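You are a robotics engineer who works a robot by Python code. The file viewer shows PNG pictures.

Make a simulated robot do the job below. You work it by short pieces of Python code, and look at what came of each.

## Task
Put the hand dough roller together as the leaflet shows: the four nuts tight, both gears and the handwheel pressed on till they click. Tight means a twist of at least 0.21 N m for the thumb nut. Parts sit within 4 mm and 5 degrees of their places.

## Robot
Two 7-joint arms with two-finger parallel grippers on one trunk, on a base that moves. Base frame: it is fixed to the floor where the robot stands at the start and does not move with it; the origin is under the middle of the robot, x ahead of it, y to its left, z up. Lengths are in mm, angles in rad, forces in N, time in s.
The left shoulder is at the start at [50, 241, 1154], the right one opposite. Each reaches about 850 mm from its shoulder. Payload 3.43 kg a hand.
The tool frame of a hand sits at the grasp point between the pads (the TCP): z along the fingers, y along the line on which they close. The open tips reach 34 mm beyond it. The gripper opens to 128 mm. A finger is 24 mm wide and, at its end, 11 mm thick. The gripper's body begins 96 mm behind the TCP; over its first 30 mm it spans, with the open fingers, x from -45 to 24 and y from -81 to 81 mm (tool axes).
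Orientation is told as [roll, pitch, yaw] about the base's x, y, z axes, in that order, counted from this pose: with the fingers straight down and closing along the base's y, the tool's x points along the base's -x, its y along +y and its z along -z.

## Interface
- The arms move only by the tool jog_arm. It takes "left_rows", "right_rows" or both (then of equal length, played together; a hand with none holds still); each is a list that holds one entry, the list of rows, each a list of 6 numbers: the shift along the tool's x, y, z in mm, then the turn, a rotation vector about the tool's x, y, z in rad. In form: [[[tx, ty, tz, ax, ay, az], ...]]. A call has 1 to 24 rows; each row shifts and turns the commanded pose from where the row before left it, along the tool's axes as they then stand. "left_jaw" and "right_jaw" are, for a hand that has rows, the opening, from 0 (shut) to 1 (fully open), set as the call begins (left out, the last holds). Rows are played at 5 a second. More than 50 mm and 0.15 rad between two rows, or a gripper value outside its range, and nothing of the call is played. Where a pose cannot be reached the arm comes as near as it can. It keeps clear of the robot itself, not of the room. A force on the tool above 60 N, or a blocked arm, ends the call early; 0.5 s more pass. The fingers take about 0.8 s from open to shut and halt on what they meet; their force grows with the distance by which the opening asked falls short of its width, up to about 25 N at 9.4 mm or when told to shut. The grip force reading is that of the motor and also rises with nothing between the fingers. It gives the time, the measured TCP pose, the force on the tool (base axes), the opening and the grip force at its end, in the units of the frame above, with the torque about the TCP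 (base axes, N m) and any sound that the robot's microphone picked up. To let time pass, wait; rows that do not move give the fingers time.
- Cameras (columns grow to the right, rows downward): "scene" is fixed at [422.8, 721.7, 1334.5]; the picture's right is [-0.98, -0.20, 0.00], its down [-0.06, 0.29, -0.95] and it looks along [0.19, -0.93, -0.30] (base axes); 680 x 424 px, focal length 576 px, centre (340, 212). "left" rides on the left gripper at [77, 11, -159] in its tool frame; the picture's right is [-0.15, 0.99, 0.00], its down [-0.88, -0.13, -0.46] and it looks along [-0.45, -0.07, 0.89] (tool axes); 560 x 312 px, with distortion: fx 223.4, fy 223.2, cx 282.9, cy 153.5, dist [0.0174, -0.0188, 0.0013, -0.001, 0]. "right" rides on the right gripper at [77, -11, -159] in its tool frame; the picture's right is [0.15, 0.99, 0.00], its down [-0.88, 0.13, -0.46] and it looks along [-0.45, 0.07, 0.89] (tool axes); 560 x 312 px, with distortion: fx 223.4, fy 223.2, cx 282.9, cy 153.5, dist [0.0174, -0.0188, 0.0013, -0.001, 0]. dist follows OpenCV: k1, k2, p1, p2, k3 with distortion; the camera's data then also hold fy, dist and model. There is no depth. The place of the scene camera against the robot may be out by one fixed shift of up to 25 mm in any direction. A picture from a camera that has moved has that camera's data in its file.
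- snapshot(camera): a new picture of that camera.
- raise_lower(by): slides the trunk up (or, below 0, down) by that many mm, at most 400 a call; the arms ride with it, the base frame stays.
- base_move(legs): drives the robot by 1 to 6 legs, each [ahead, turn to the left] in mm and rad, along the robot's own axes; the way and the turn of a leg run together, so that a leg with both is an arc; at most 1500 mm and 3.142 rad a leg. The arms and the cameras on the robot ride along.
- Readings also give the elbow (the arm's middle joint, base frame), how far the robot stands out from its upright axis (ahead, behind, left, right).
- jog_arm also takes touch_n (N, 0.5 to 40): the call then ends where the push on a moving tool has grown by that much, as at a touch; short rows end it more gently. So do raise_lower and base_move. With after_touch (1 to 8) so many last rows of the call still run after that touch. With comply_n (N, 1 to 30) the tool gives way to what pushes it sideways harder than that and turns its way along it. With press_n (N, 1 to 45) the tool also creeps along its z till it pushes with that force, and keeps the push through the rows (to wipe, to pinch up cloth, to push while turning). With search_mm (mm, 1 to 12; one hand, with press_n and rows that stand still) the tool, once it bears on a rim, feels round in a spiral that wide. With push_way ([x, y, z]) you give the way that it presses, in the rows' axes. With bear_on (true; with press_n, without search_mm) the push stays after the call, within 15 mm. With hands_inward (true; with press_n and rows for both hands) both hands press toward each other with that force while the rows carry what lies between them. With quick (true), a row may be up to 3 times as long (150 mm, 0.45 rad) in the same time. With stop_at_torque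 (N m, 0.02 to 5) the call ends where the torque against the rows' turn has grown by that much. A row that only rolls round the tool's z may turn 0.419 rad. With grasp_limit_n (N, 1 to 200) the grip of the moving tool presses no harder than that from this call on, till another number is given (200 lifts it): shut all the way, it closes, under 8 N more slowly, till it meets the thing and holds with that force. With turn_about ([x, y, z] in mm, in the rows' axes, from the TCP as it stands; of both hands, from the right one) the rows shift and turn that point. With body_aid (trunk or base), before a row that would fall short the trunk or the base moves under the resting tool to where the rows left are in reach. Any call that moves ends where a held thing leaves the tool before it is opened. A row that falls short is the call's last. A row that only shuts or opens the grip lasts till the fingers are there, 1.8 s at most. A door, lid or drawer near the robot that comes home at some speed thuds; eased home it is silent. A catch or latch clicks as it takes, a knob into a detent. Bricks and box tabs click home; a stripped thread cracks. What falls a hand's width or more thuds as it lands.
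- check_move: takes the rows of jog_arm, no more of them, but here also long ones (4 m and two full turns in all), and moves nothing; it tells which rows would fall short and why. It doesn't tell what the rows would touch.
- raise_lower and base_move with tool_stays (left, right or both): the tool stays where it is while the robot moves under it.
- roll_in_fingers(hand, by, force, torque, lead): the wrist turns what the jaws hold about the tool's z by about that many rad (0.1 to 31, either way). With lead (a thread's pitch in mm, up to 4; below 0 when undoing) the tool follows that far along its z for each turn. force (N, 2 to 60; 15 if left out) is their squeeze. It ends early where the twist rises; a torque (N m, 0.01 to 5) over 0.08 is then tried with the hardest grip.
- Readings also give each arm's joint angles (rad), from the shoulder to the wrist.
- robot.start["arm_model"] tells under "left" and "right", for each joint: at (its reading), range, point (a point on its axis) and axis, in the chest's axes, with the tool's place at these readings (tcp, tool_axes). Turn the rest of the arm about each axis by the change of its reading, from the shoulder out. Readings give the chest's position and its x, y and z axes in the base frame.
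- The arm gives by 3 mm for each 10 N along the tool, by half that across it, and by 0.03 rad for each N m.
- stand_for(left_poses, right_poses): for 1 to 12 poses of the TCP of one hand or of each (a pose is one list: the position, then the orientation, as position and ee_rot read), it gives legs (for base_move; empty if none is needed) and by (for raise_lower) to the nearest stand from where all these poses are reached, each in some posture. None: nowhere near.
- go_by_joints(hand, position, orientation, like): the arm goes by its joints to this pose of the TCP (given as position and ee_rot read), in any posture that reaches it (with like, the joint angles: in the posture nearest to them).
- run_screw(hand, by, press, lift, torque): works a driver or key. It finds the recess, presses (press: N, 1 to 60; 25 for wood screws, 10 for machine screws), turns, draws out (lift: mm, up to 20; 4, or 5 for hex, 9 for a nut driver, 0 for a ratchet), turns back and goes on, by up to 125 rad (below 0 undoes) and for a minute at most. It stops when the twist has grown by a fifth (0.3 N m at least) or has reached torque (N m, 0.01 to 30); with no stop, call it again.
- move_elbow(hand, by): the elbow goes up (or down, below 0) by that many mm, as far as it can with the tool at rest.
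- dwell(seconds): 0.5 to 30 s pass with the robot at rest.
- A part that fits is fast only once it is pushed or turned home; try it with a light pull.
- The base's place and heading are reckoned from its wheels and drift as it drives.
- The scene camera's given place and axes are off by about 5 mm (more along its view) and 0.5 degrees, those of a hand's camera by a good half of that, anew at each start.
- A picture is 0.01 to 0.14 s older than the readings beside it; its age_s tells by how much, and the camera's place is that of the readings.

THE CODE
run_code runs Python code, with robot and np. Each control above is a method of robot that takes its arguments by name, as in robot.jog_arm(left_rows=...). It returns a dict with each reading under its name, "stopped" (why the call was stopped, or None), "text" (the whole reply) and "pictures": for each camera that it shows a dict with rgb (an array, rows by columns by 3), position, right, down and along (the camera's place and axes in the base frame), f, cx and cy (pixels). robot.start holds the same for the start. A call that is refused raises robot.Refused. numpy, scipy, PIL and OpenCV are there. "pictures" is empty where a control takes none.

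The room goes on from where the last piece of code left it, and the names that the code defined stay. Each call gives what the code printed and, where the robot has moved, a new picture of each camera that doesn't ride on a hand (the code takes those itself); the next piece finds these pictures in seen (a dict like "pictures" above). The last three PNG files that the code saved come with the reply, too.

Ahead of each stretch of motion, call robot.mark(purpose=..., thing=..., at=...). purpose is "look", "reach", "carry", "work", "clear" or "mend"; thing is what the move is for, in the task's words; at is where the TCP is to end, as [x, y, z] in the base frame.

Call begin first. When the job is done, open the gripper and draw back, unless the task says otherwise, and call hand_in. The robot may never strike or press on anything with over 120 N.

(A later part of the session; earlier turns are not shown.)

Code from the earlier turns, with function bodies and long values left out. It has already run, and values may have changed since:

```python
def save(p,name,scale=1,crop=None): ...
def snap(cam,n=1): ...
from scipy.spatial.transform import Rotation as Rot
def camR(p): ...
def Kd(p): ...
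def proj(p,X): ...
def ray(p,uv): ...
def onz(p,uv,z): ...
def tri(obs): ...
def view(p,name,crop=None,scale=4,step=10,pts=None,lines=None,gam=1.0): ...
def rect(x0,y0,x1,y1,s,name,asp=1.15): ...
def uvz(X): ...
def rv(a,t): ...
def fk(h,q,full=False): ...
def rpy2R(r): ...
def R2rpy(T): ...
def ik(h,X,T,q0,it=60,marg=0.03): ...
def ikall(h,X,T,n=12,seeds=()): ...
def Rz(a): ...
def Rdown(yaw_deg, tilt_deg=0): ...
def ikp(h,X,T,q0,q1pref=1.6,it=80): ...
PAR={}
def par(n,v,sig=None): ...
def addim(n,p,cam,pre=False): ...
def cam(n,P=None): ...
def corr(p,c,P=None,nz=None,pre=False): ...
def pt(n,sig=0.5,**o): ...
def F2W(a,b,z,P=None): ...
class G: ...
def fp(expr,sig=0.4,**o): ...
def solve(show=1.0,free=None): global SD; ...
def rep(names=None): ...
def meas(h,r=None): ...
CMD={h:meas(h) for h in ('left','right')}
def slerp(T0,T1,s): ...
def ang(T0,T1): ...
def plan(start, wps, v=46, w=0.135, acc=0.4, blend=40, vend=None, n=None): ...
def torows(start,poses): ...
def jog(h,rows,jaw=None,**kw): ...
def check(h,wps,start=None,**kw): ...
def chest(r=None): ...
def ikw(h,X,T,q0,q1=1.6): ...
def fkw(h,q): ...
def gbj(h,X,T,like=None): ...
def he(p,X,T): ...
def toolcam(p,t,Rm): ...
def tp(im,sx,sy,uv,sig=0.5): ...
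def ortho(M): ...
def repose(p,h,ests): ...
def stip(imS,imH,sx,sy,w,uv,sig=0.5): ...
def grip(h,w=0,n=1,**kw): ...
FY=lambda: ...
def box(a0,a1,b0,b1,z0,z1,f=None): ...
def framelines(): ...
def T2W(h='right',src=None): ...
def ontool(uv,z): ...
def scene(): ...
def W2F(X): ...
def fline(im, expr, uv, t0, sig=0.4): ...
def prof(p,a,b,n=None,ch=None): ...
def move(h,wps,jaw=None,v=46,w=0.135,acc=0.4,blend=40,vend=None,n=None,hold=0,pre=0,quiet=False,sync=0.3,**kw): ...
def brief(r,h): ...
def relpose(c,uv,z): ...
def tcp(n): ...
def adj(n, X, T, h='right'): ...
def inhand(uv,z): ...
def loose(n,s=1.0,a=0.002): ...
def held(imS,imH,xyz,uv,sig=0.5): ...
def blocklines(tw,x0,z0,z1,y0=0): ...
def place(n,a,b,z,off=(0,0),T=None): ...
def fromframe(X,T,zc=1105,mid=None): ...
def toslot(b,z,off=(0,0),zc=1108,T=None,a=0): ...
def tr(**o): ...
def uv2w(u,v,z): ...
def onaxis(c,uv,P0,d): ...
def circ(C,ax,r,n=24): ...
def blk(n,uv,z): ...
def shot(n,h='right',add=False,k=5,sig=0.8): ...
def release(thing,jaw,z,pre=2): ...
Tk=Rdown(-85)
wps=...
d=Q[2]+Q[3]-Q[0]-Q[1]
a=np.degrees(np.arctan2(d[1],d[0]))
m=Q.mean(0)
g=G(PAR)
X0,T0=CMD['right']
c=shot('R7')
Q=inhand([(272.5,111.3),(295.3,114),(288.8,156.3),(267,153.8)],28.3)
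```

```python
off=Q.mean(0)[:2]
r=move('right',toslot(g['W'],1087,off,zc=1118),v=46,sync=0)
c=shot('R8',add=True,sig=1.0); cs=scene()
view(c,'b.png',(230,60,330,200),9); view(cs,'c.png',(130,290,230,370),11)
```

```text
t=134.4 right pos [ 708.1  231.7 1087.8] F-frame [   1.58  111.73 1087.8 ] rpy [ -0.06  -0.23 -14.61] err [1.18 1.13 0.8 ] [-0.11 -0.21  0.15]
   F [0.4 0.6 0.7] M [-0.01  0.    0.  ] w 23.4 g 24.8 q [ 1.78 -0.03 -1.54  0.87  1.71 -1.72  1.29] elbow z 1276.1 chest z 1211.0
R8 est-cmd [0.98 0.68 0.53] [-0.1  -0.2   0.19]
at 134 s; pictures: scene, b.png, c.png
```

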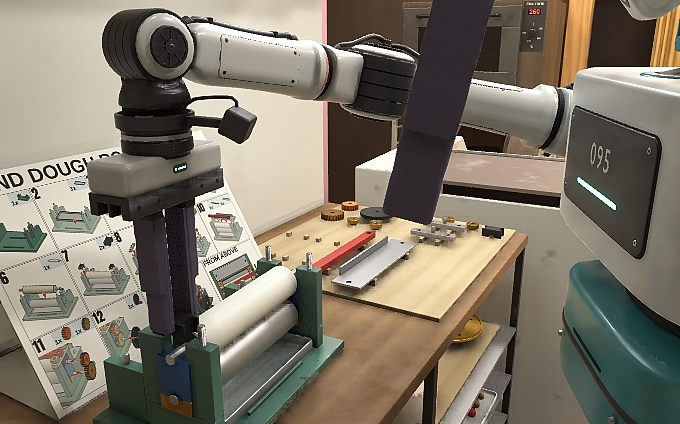

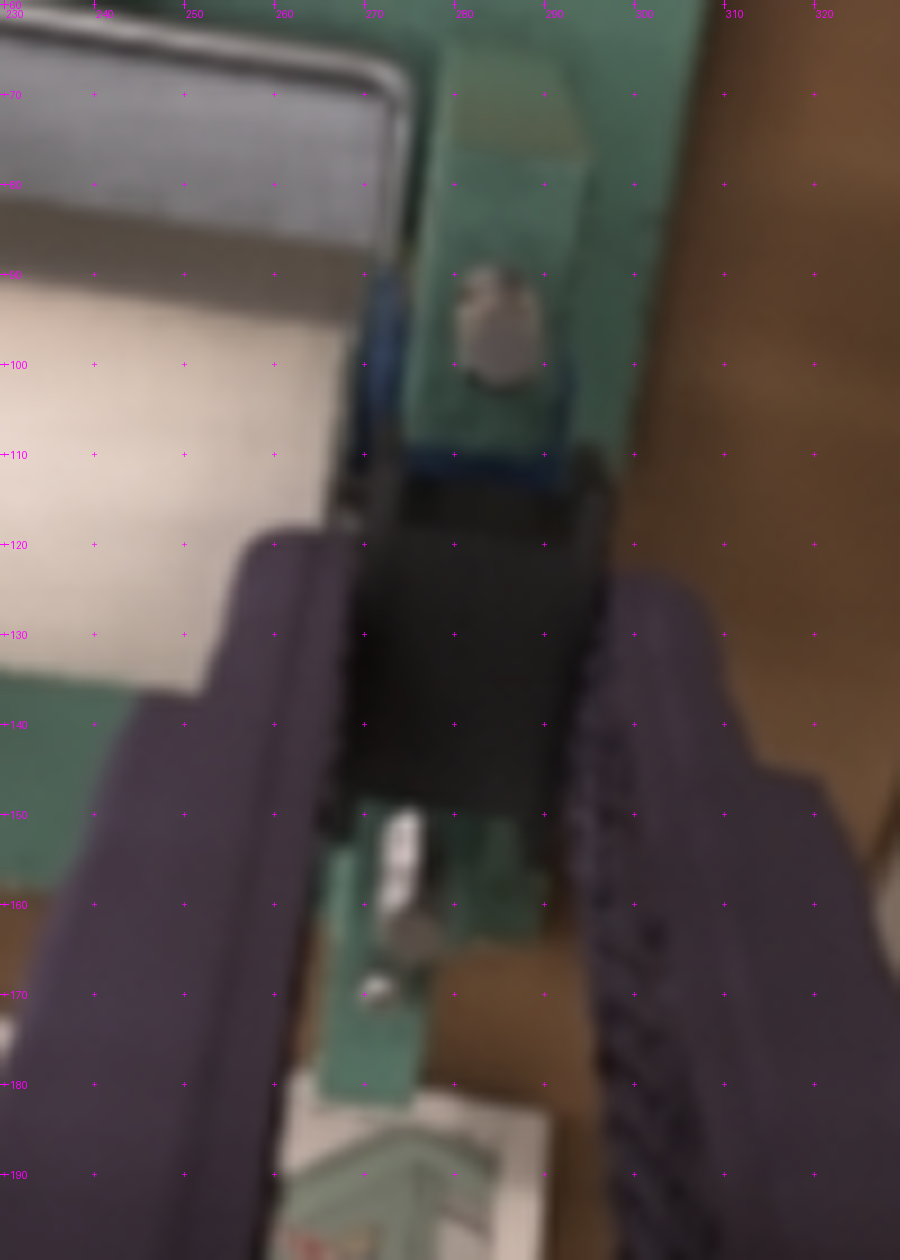

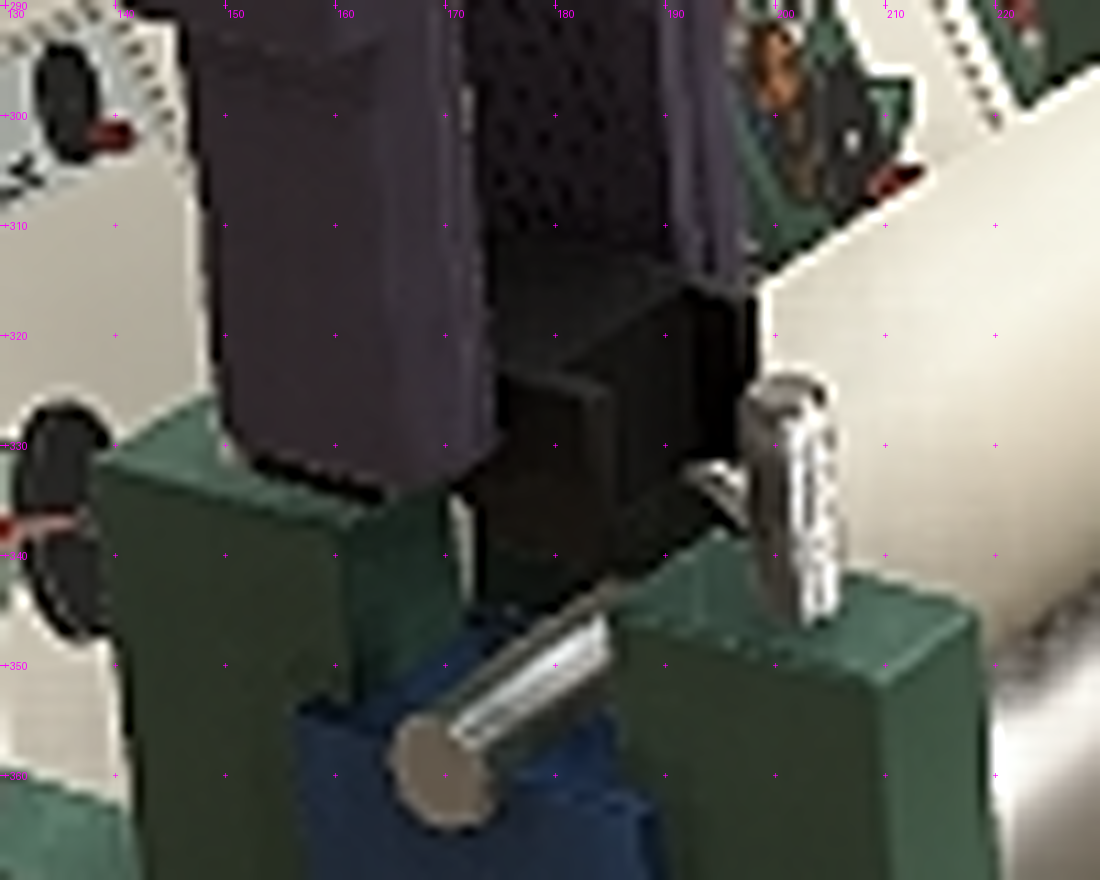

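```python
fp('-P,W-T,zp',0.5,R8=(279,75)); fp('-P,W+T,zp',0.5,R8=(295,77.2)); fp('-sa,W,zst',0.4,R8=(285.5,98)); fp('sa,W,zst',0.5,R8=(275.4,163.7)); fp('-st,W-T,zp',0.5,R8=(274.7,108.5)); fp('-st,W+T,zp',0.5,R8=(290,110.7)); fp('aR,W-T,zrw',0.5,R8=(264.8,181.6)); fp('aR,W+T,zrw',0.5,R8=(275.4,182.6))
held('S','R8',(off[0]+20.8,10.1,28.3),(183.7,325),0.7)
solve(show=1.5); X,T=tcp('R8'); print(W2F(X),np.degrees(R2rpy(T)),PAR['n_R8'])
g=G(PAR)
t1=place('R8',0,g['W'],1084,off); t2=place('R8',0,g['W'],1073.6,off)
r=move('right',[(*t1,0.5),t2],v=3,acc=0.6,touch_n=3,sync=0)
cs=scene(); view(cs,'c.png',(130,290,230,380),11); view(shot('R9'),'a.png',(240,70,320,180),9,gam=0.7)
```

```text
rms 0.28873693632929837
[   1.24  111.14 1087.43] [ -0.04  -0.19 -14.59] [-0.04  0.07  0.    0.    0.    0.  ]
t=136.1 right pos [ 706.   229.1 1078.4] F-frame [   0.16  108.69 1078.4 ] rpy [  0.23  -0.17 -14.84] err [-1.   -1.38  0.  ] [ 0.1 -0.4  0.1]
   F [ 1.1  0.2 -0.1] M [ 0.   -0.02  0.01] w 23.4 g 25.0 q [ 1.76 -0.01 -1.54  0.92  1.7  -1.71  1.31] elbow z 1271.2 chest z 1210.9
   >> stopped in row 6 (right hand): the force on the tool changed by as much as was asked; the commanded pose now lies on the row's line, as far along as the tool got
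R9 est-cmd [-1.62 -1.27 -0.19] [ 0.07 -0.41  0.15]
at 136 s; pictures: scene, c.png, a.png
```

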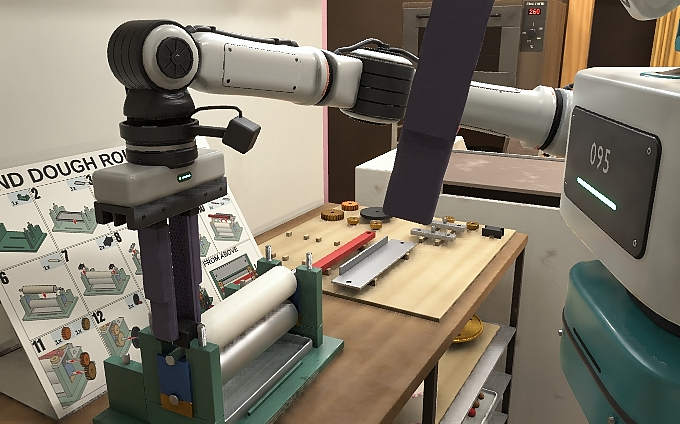

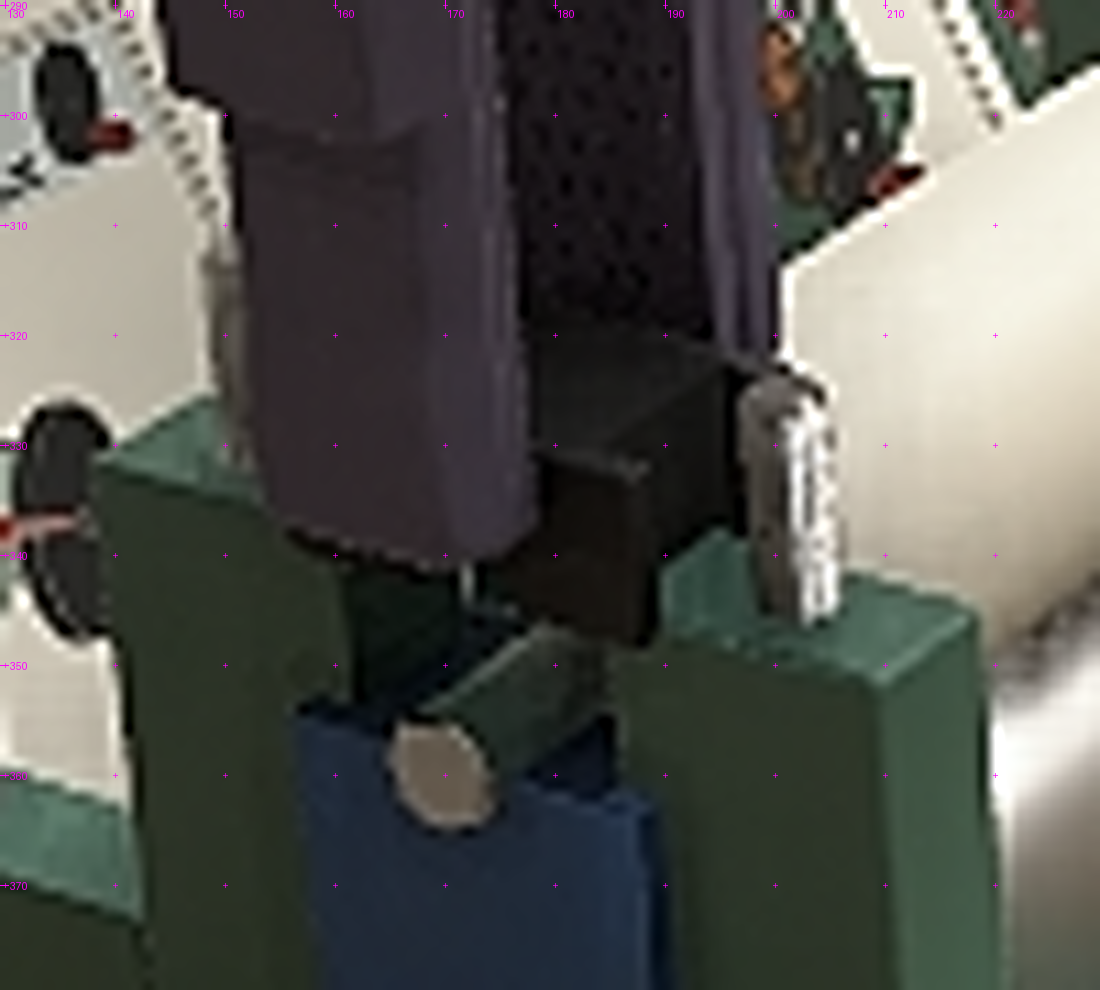

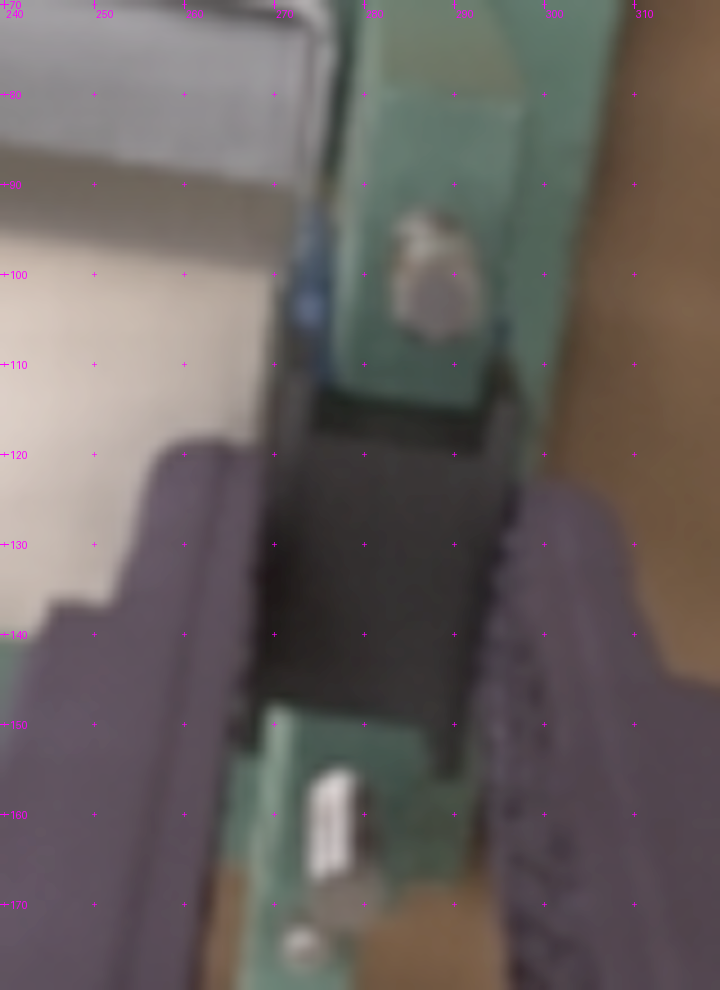

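```python
X0,T0=CMD['right']; Vf=F2W(0,1,0)-F2W(0,0,0); Uf=F2W(1,0,0)-F2W(0,0,0)
r=move('right',[(X0+Vf*0.9+[0,0,-0.5],T0,0.3),(X0+Vf*0.9+[0,0,-5.2],T0)],v=2.5,acc=0.6,touch_n=5,sync=0)
cs=scene(); view(cs,'c.png',(130,290,230,380),11); view(shot('R9'),'a.png',(240,70,320,180),9,gam=0.7)
```

```text
t=137.3 right pos [ 706.4  229.2 1075. ] F-frame [   0.52  108.89 1075.  ] rpy [  0.34  -0.46 -14.73] err [ 0.47 -1.14  1.95] [ 0.13 -0.7   0.22]
   F [ 3.7 -0.4  0.8] M [ 0.06 -0.19  0.04] w 23.4 g 25.4 q [ 1.75 -0.01 -1.54  0.93  1.69 -1.69  1.32] elbow z 1269.7 chest z 1211.0
R9 est-cmd [ 0.12 -1.38  1.72] [ 0.14 -0.72  0.21]
at 137 s; pictures: scene, c.png, a.png
```

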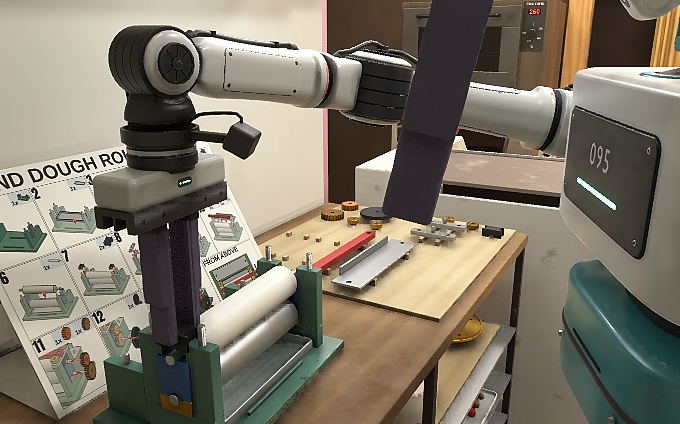

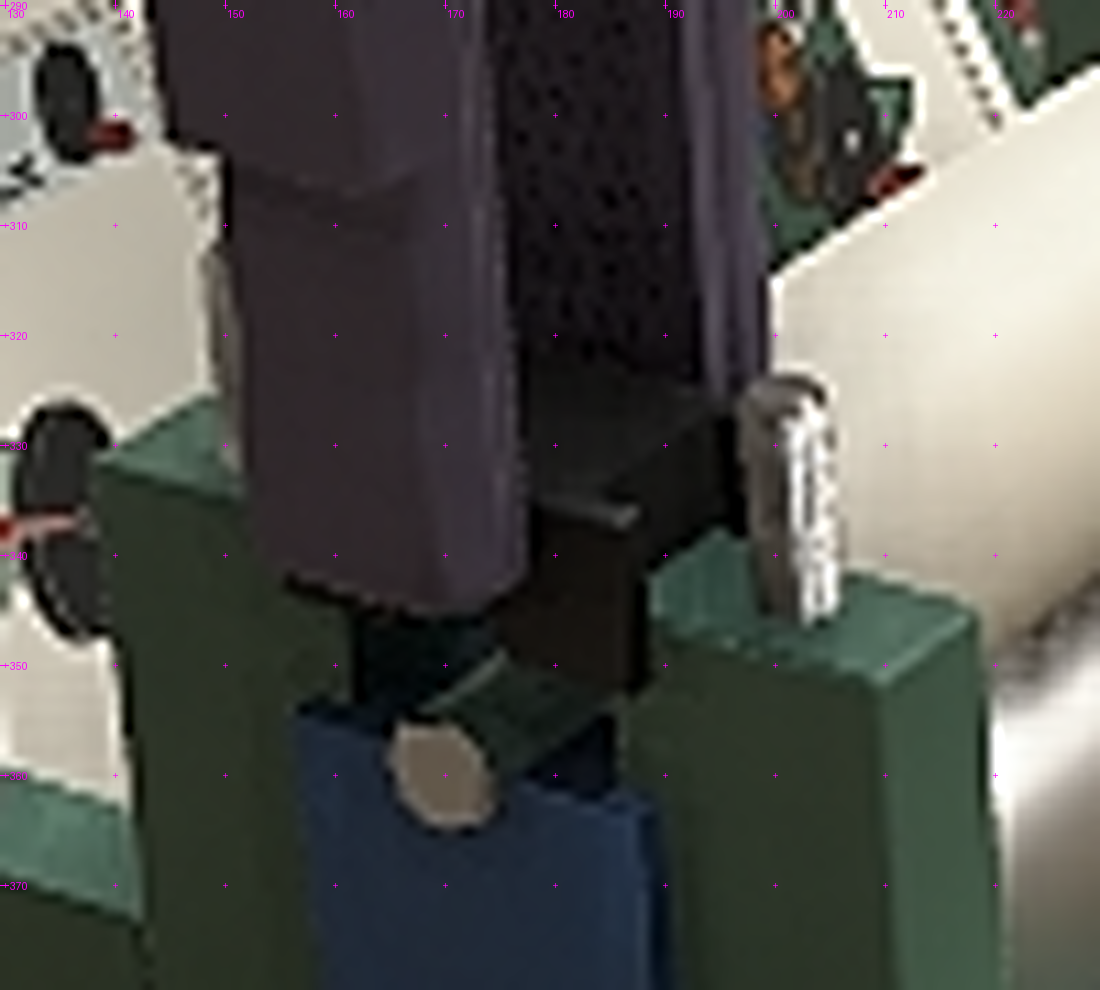

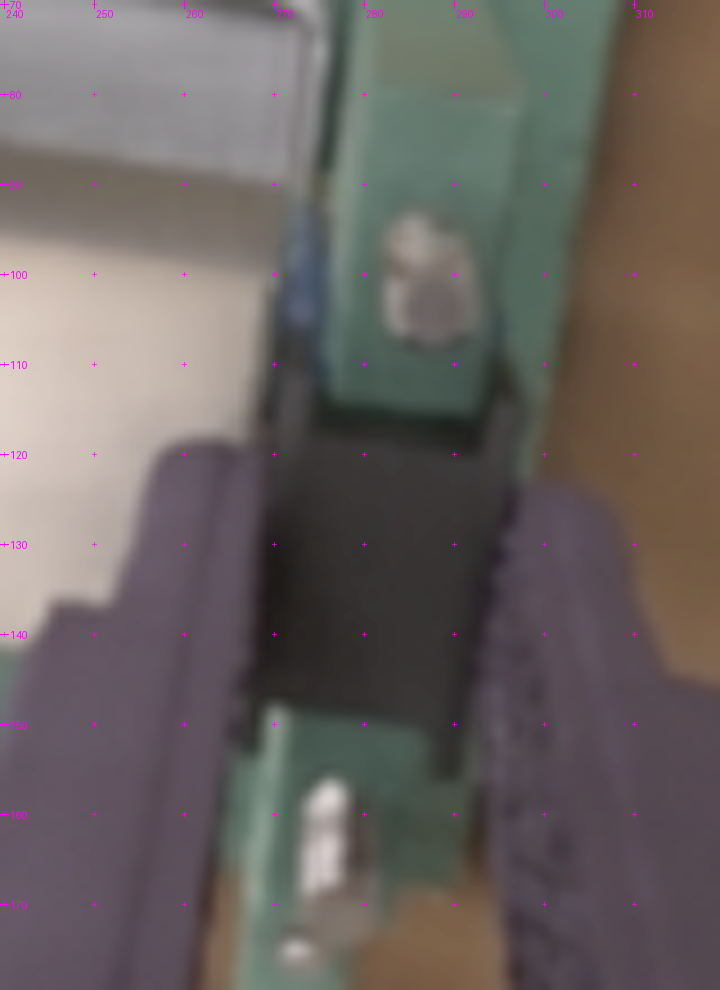

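```python
robot.mark(purpose='clear',thing='black top block',at=[706,229,1105])
r=grip('right',31)
cs=scene(); view(cs,'c.png',(130,290,230,380),11,gam=0.75); view(shot('R9'),'a.png',(240,70,320,180),9,gam=0.7)
```

```text
t=138.2 right pos [ 706.4  229.3 1074.6] F-frame [   0.5   108.98 1074.6 ] rpy [  0.34  -0.46 -14.73] err [0.37 0.06 0.18] [ 0.13 -0.7   0.22]
   F [-0.3 -0.5 -1.2] M [ 0.03 -0.01 -0.02] w 31.8 g 0.0 q [ 1.75 -0.01 -1.54  0.93  1.69 -1.69  1.32] elbow z 1269.7 chest z 1211.0
R9 est-cmd [ 0.02 -0.2  -0.06] [ 0.14 -0.72  0.22]
at 138 s; pictures: scene, c.png, a.png
```

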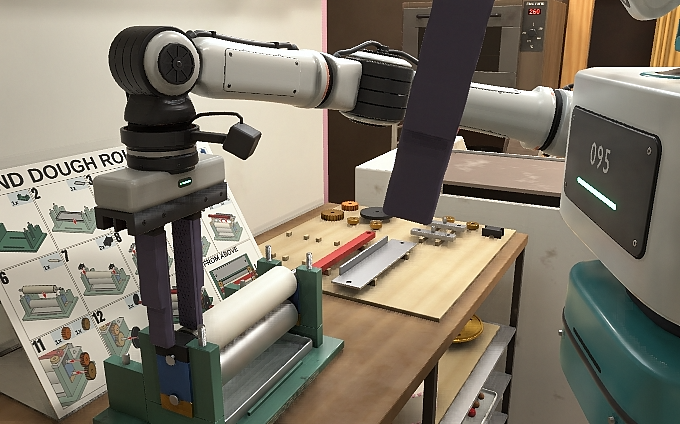

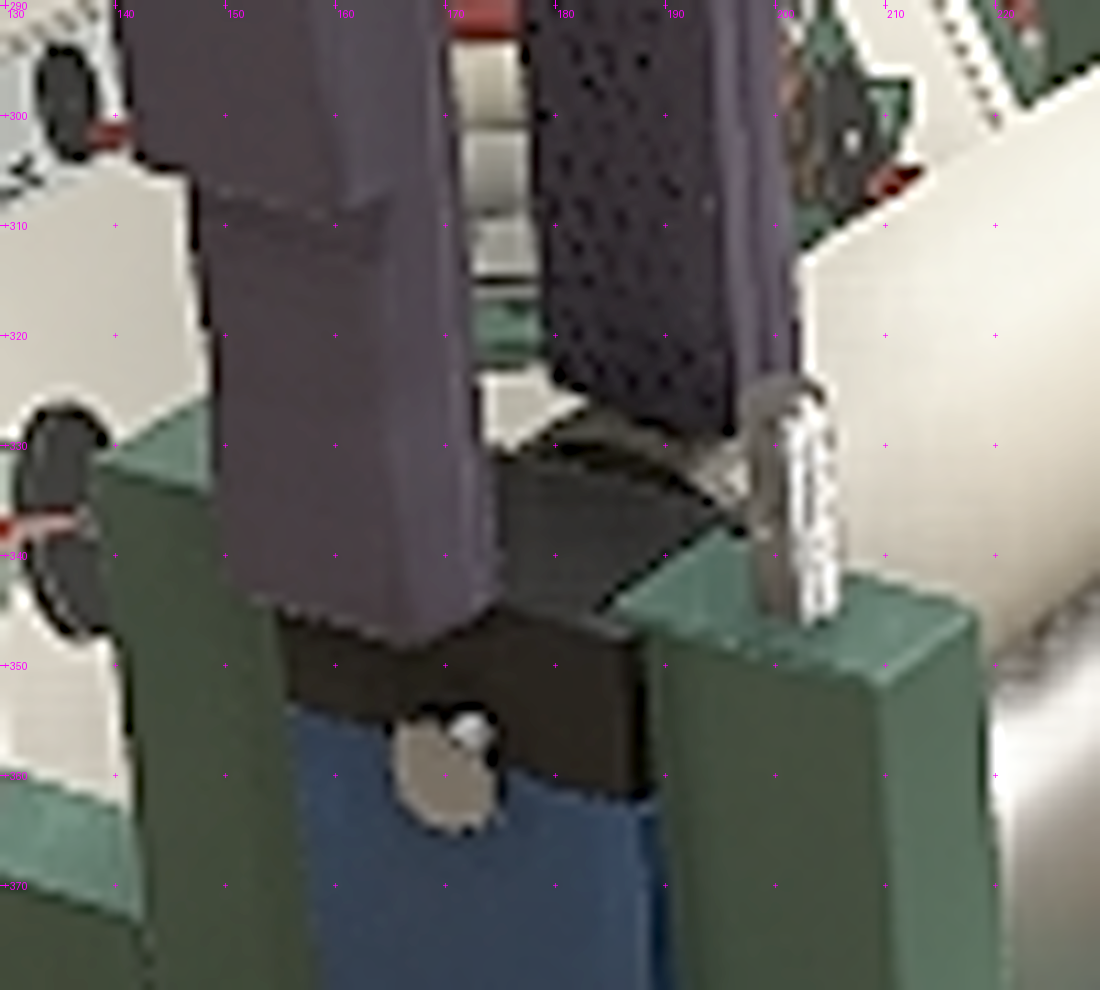

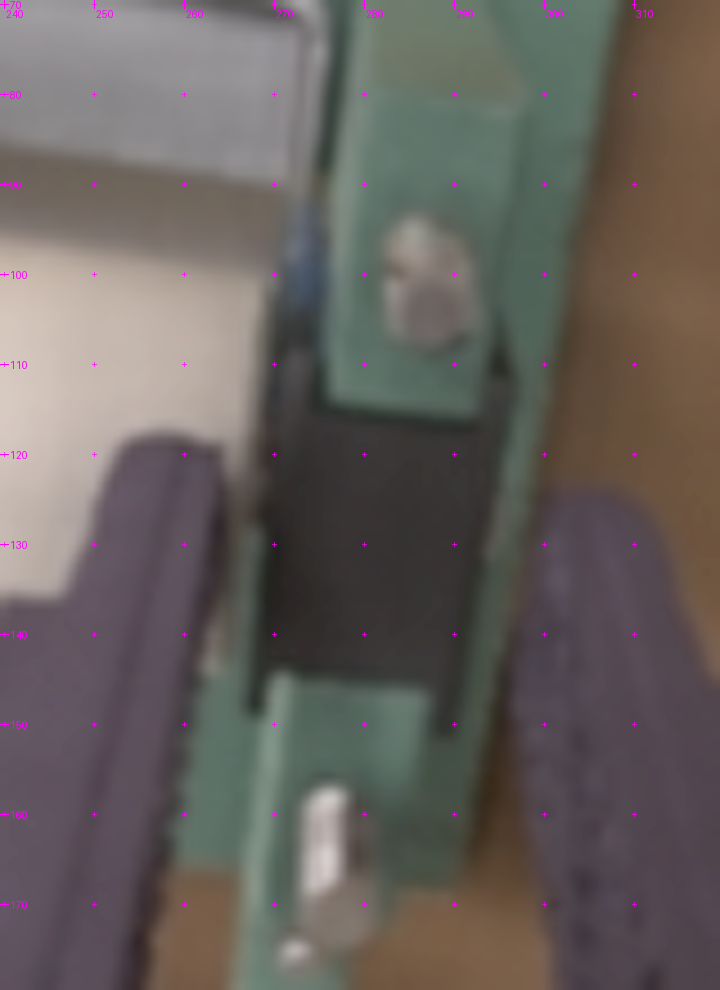

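```python
robot.mark(purpose='reach',thing='second black top block',at=[349,-498,962])
wps=fromframe([349,-498,988],Rdown(-20),zc=1110); check('right',wps,v=49)
r=move('right',wps,v=49,sync=0)
c=shot('RA'); view(c,'a.png',(225,80,335,180),10); view(c,'b.png',None,3,step=20)
```

```text
20 rows: every row is in reach
t=142.6 right pos [ 347.2 -497.3  984.8] F-frame [-161.63 -685.17  984.8 ] rpy [  0.34  -0.11 -19.71] err [-1.8  0.7 -3.2] [ 0.28 -0.22  0.29]
   F [ 0.1  0.7 -0.5] M [-0.01  0.01  0.02] w 31.8 g 0.1 q [ 1.47  2.28 -1.52  1.7   1.64 -1.54 -0.12] elbow z 1229.4 chest z 1209.5
RA est-cmd [-1.34 -0.16 -3.52] [ 0.24 -0.19  0.29]
at 143 s; pictures: scene, a.png, b.png
```

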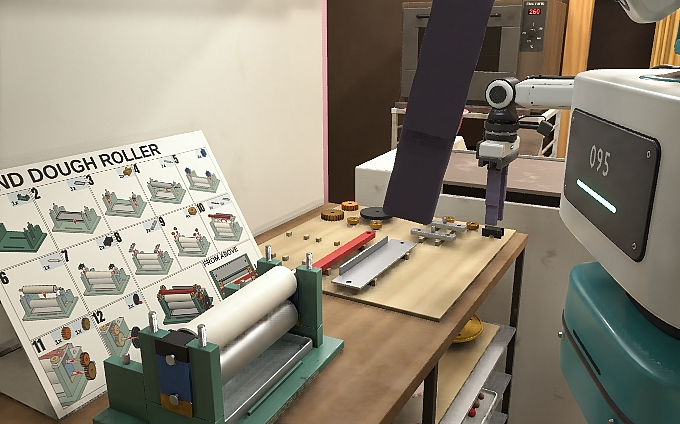

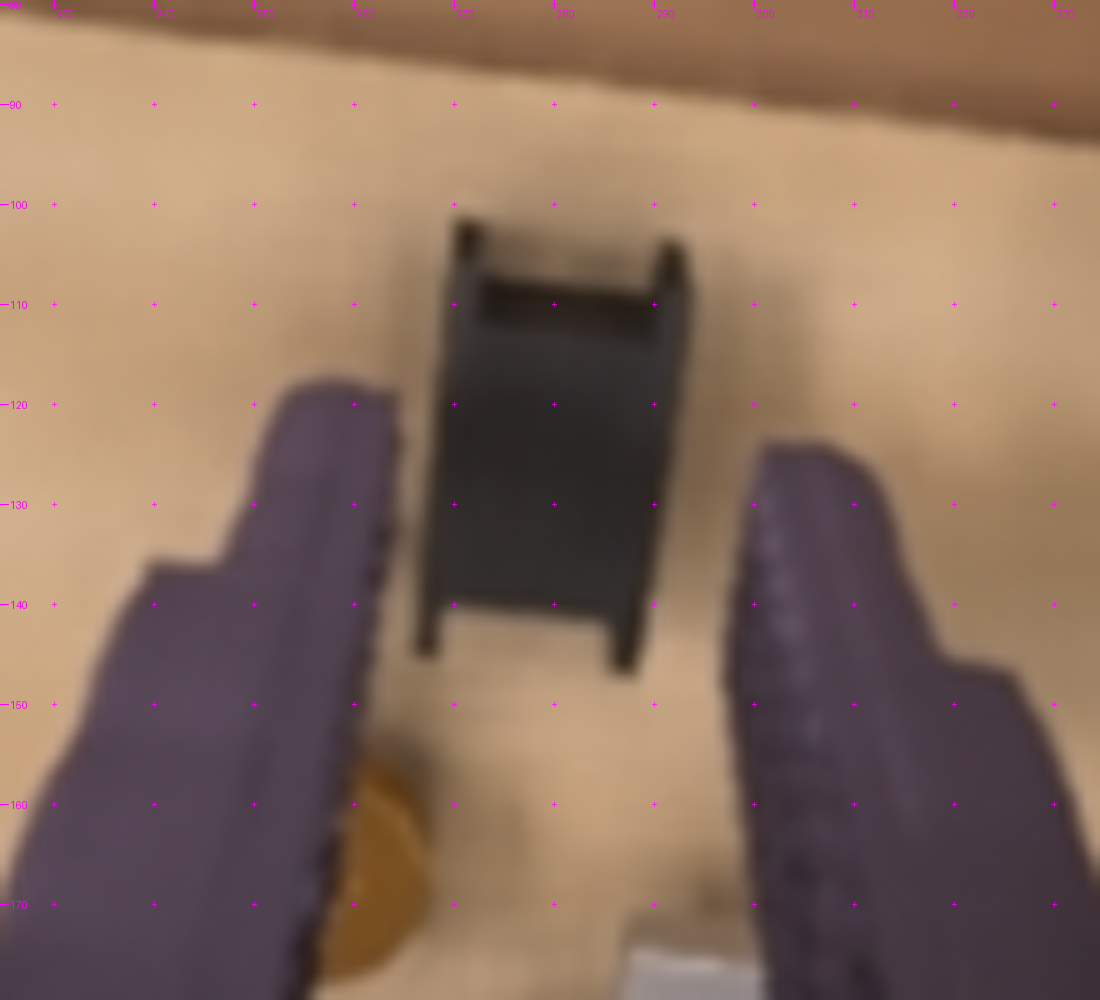

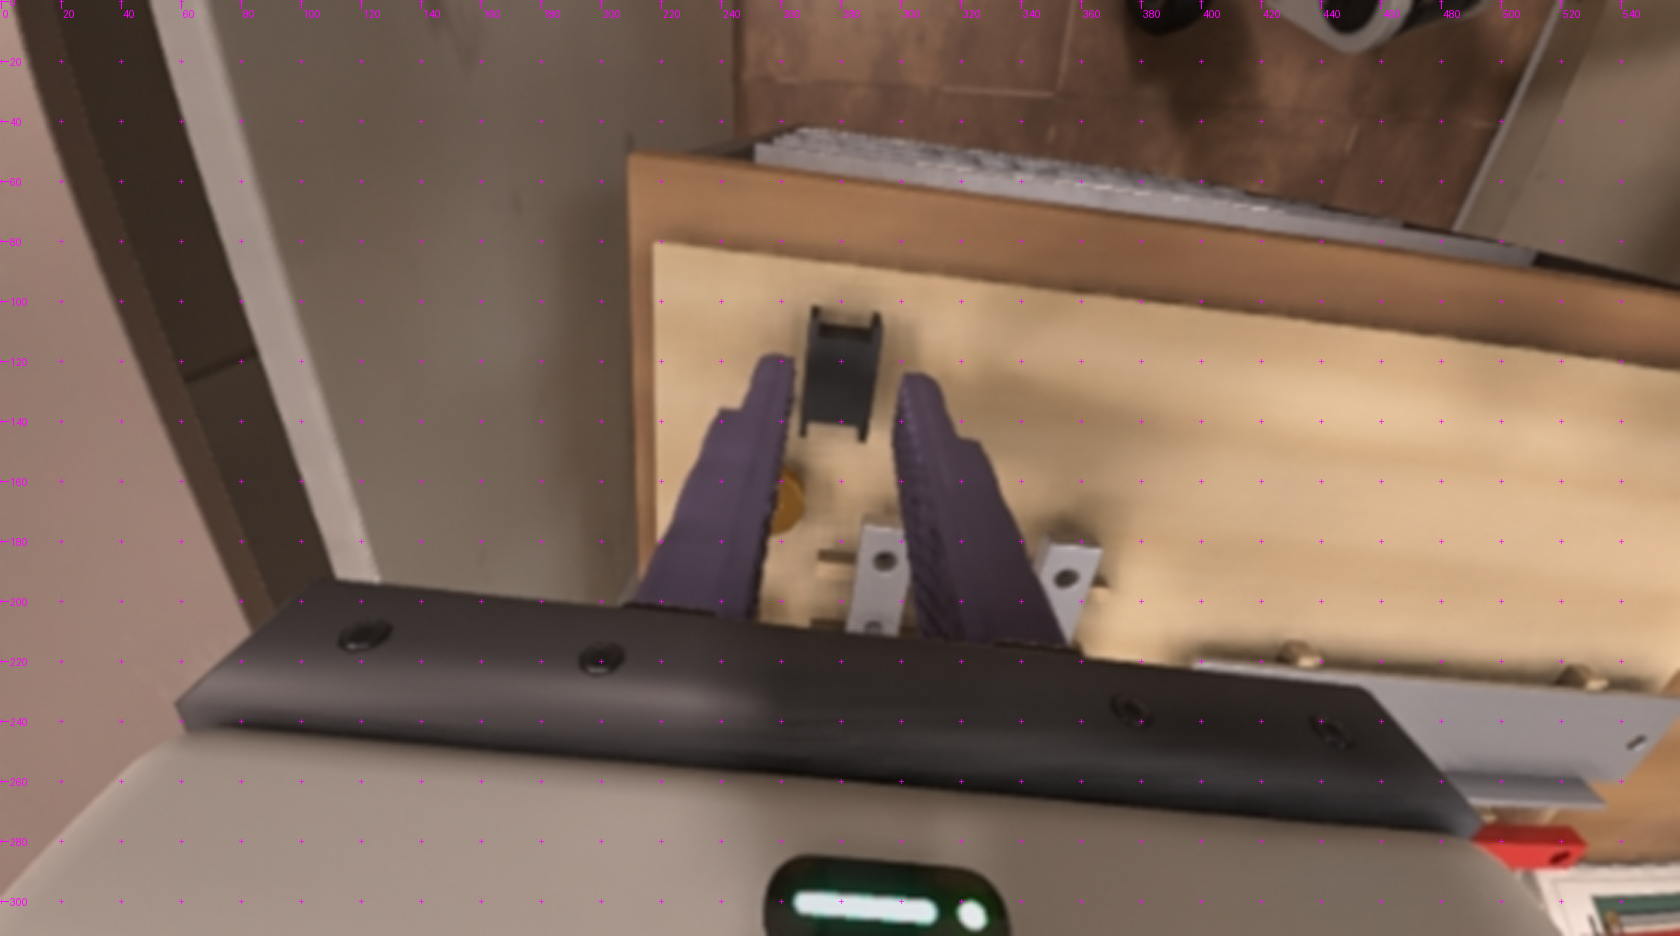

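```python
CMD['right']=(CMD['right'][0],Rot.from_rotvec(np.radians([0.12,-0.22,0.22])).as_matrix()@CMD['right'][1])
c=cam('RA'); Q=np.vstack([onz(c,[(271.3,101.4),(291.7,103.6)],917.3),onz(c,[(286.8,147.3),(267.2,145.5)],935)]); d=Q[2]+Q[3]-Q[0]-Q[1]; a=np.degrees(np.arctan2(d[1],d[0])); m=Q.mean(0); print(m,a,np.linalg.norm(d[:2])/2)
r=move('right',[adj('RA',[m[0],m[1],961],Rdown(a))],v=12,sync=0,quiet=True); r=grip('right',0)
c=shot('RB'); zk=tcp('RB')[0][2]; view(c,'a.png',(245,100,315,170),11)
g=G(PAR)
robot.mark(purpose='carry',thing='second black top block',at=F2W(0,-g['W'],1074).tolist())
r=move('right',toslot(-g['W'],1087,(0,0),zc=1118),v=46,sync=0)
c=shot('RC',add=True,sig=1.0); cs=scene()
view(c,'b.png',(200,60,330,200),9); view(cs,'c.png',(245,215,335,290),12,gam=0.8)
```

```text
[ 347.92 -499.73  926.15] -18.555445987692405 41.44739927037331
t=145.0 right pos [ 347.8 -498.7  960.6] F-frame [-160.7  -686.37  960.6 ] rpy [ -0.23  -0.34 -18.96] err [-0.12  1.03 -0.4 ] [-0.23 -0.2  -0.37]
   F [-0.9 -0.8 -0.2] M [ 0.   -0.03 -0.01] w 23.6 g 25.2 q [ 1.48  2.27 -1.59  1.71  1.61 -1.46 -0.12] elbow z 1227.6 chest z 1209.4
RB est-cmd [0.95 0.91 0.04] [-0.3  -0.21 -0.32]
t=148.9 right pos [ 652.8   18.6 1085.8] F-frame [   2.38 -108.42 1085.8 ] rpy [ -0.29   0.23 -14.95] err [ 2.72  0.99 -1.2 ] [-0.22  0.29 -0.19]
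   F [-0.1 -0.3  0. ] M [0.02 0.02 0.01] w 23.3 g 24.8 q [ 1.77  0.71 -1.5   1.68  1.75 -1.76  1.37] elbow z 1262.7 chest z 1213.1
RC est-cmd [ 2.69  0.62 -0.4 ] [-0.14  0.3  -0.24]
at 149 s; pictures: scene, a.png, b.png, c.png
```

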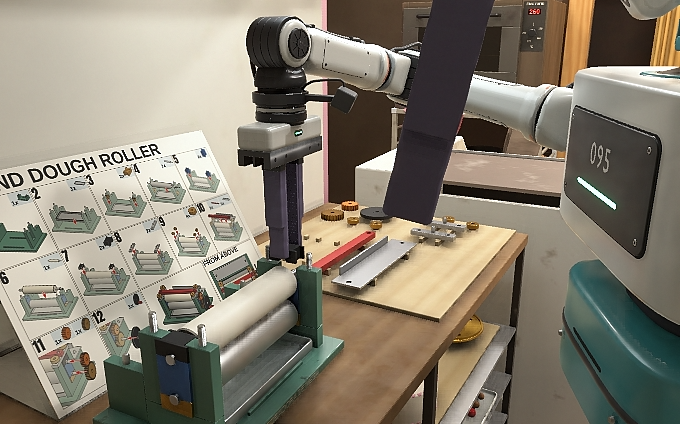

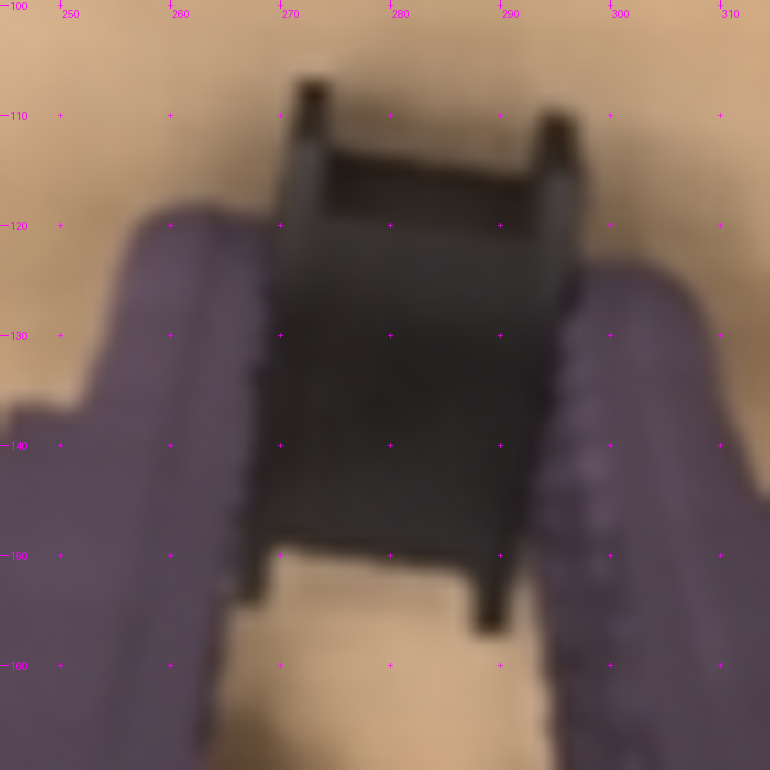

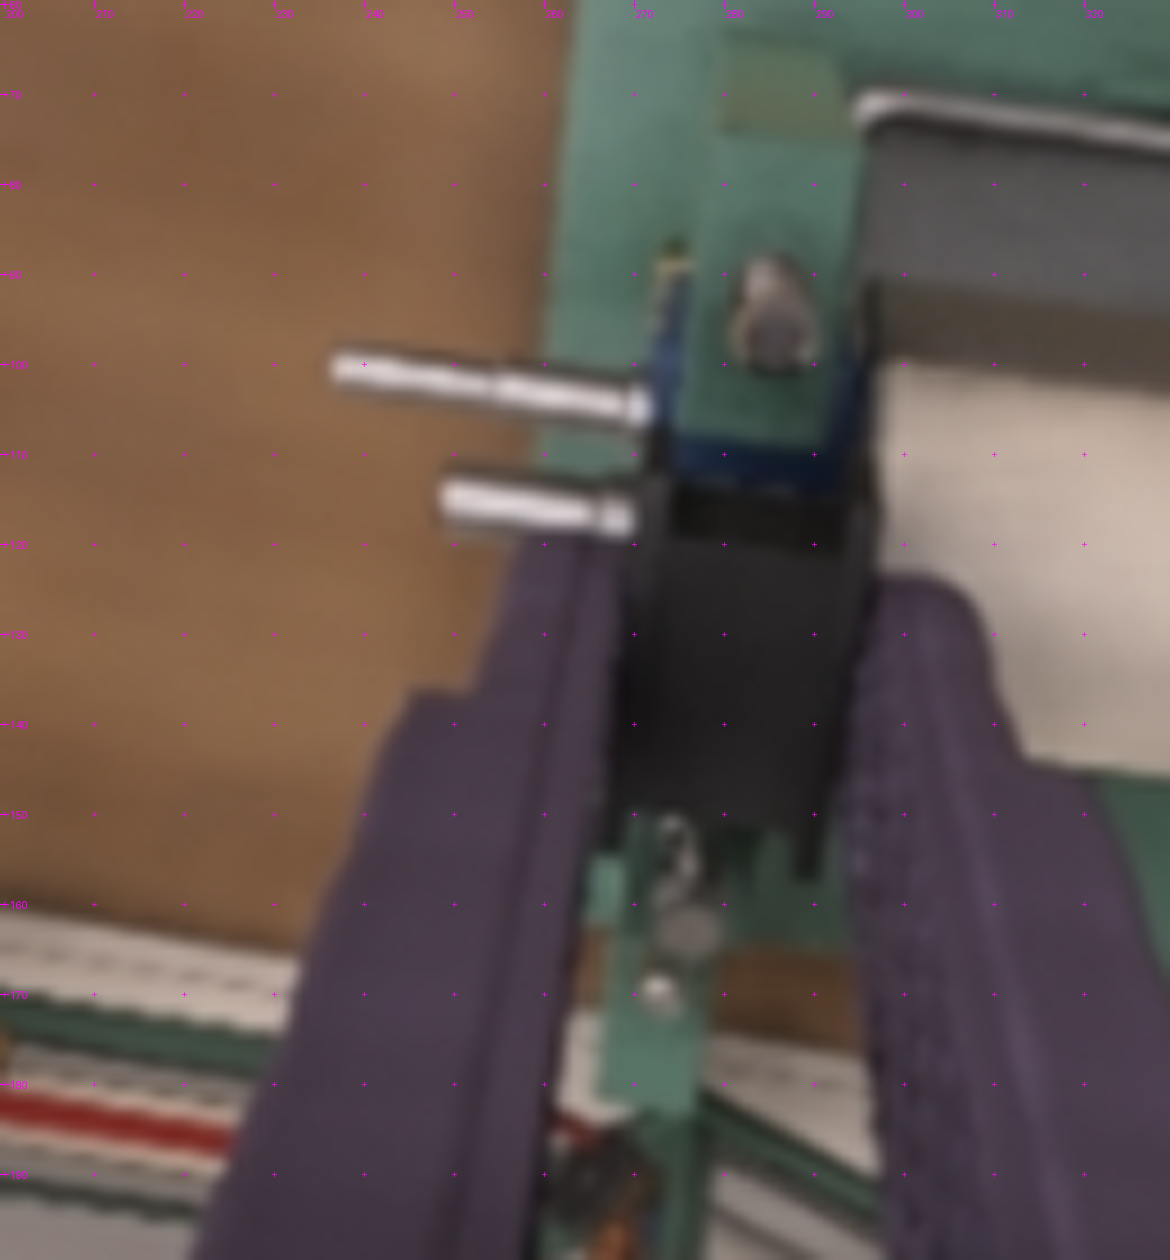

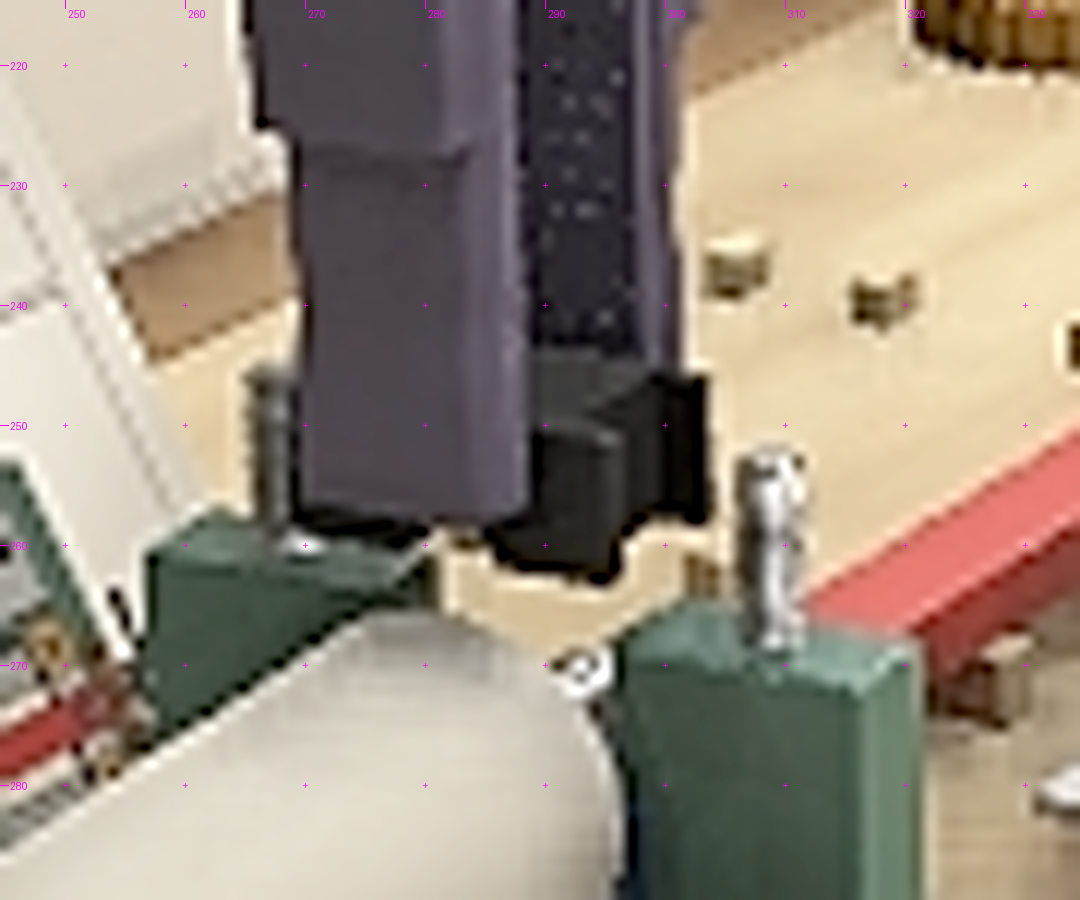

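```python
zt_=zk-935; print(zt_)
Q=inhand([(272.4,112.5),(295.5,115.3),(289,157.3),(267,154.6)],zt_); off=Q.mean(0)[:2]; inhand([(273,106.7),(295,109.6)],zt_+17.7)
fp('-P,-W-T,zp',0.5,RC=(279,74)); fp('-P,-W+T,zp',0.5,RC=(295.3,76.3)); fp('-sa,-W,zst',0.4,RC=(285.7,97)); fp('sa,-W,zst',0.5,RC=(276.2,163)); fp('-st,-W-T,zp',0.5,RC=(274.8,107.5)); fp('-st,-W+T,zp',0.5,RC=(290.3,109.8)); fp('aR,-W-T,zrw',0.5,RC=(265.8,181.8)); fp('aR,-W+T,zrw',0.5,RC=(276.3,183))
held('S','RC',(off[0]+20.8,10.1,zt_),(295.5,250.7),0.6); held('S','RC',(off[0]+20.8,-11.7,zt_),(303.7,245.7),0.6)
solve(show=1.5); X,T=tcp('RC'); print(W2F(X),np.degrees(R2rpy(T)),PAR['n_RC'])
print('shafts',W2F(onz(cam('RC'),[(236.3,100.2),(254.5,102.2),(269.3,104.3)],971)),W2F(onz(cam('RC'),[(248.5,114.5),(265.7,116.5)],1017)))
g=G(PAR)
t1=place('RC',0,-g['W'],1082,off); t2=place('RC',0,-g['W'],1073.3,off)
r=move('right',[(*t1,0.5),t2],v=3,acc=0.6,touch_n=6,sync=0)
cs=scene(); view(cs,'c.png',(245,215,335,290),12,gam=0.8); view(shot('R9'),'a.png',(240,70,320,180),9,gam=0.7)
```

```text
26.031994268223116
in hand [[21.1, -10.2, 26.0], [21.4, 9.7, 26.0], [-19.9, 10.3, 26.0], [-19.8, -10.5, 26.0]] mean [ 0.7  -0.19 26.03]
in hand [[21.2, -10.3, 43.7], [21.3, 10.2, 43.7]] mean [21.24 -0.03 43.73]
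rms 0.28582371575922433
[   2.64 -109.13 1086.72] [ -0.19   0.23 -14.99] [ 0.23 -0.34  0.11  0.   -0.   -0.  ]
shafts [[  -0.96 -165.32  971.  ]
 [  -1.49 -143.    971.  ]
 [  -1.34 -124.62  971.  ]] [[   0.14 -144.23 1017.  ]
 [  -0.11 -126.05 1017.  ]]
t=150.4 right pos [ 650.2   17.5 1074.2] F-frame [   0.15 -110.15 1074.2 ] rpy [  0.17  -0.11 -14.55] err [-0.37 -0.47  1.01] [ 0.01  0.12 -0.01]
   F [-0.9  0.   0. ] M [0. 0. 0.] w 23.3 g 25.3 q [ 1.75  0.73 -1.5   1.71  1.73 -1.74  1.38] elbow z 1256.3 chest z 1213.1
R9 est-cmd [-0.75 -1.02  1.27] [-0.06  0.08  0.04]
at 150 s; pictures: scene, c.png, a.png
```

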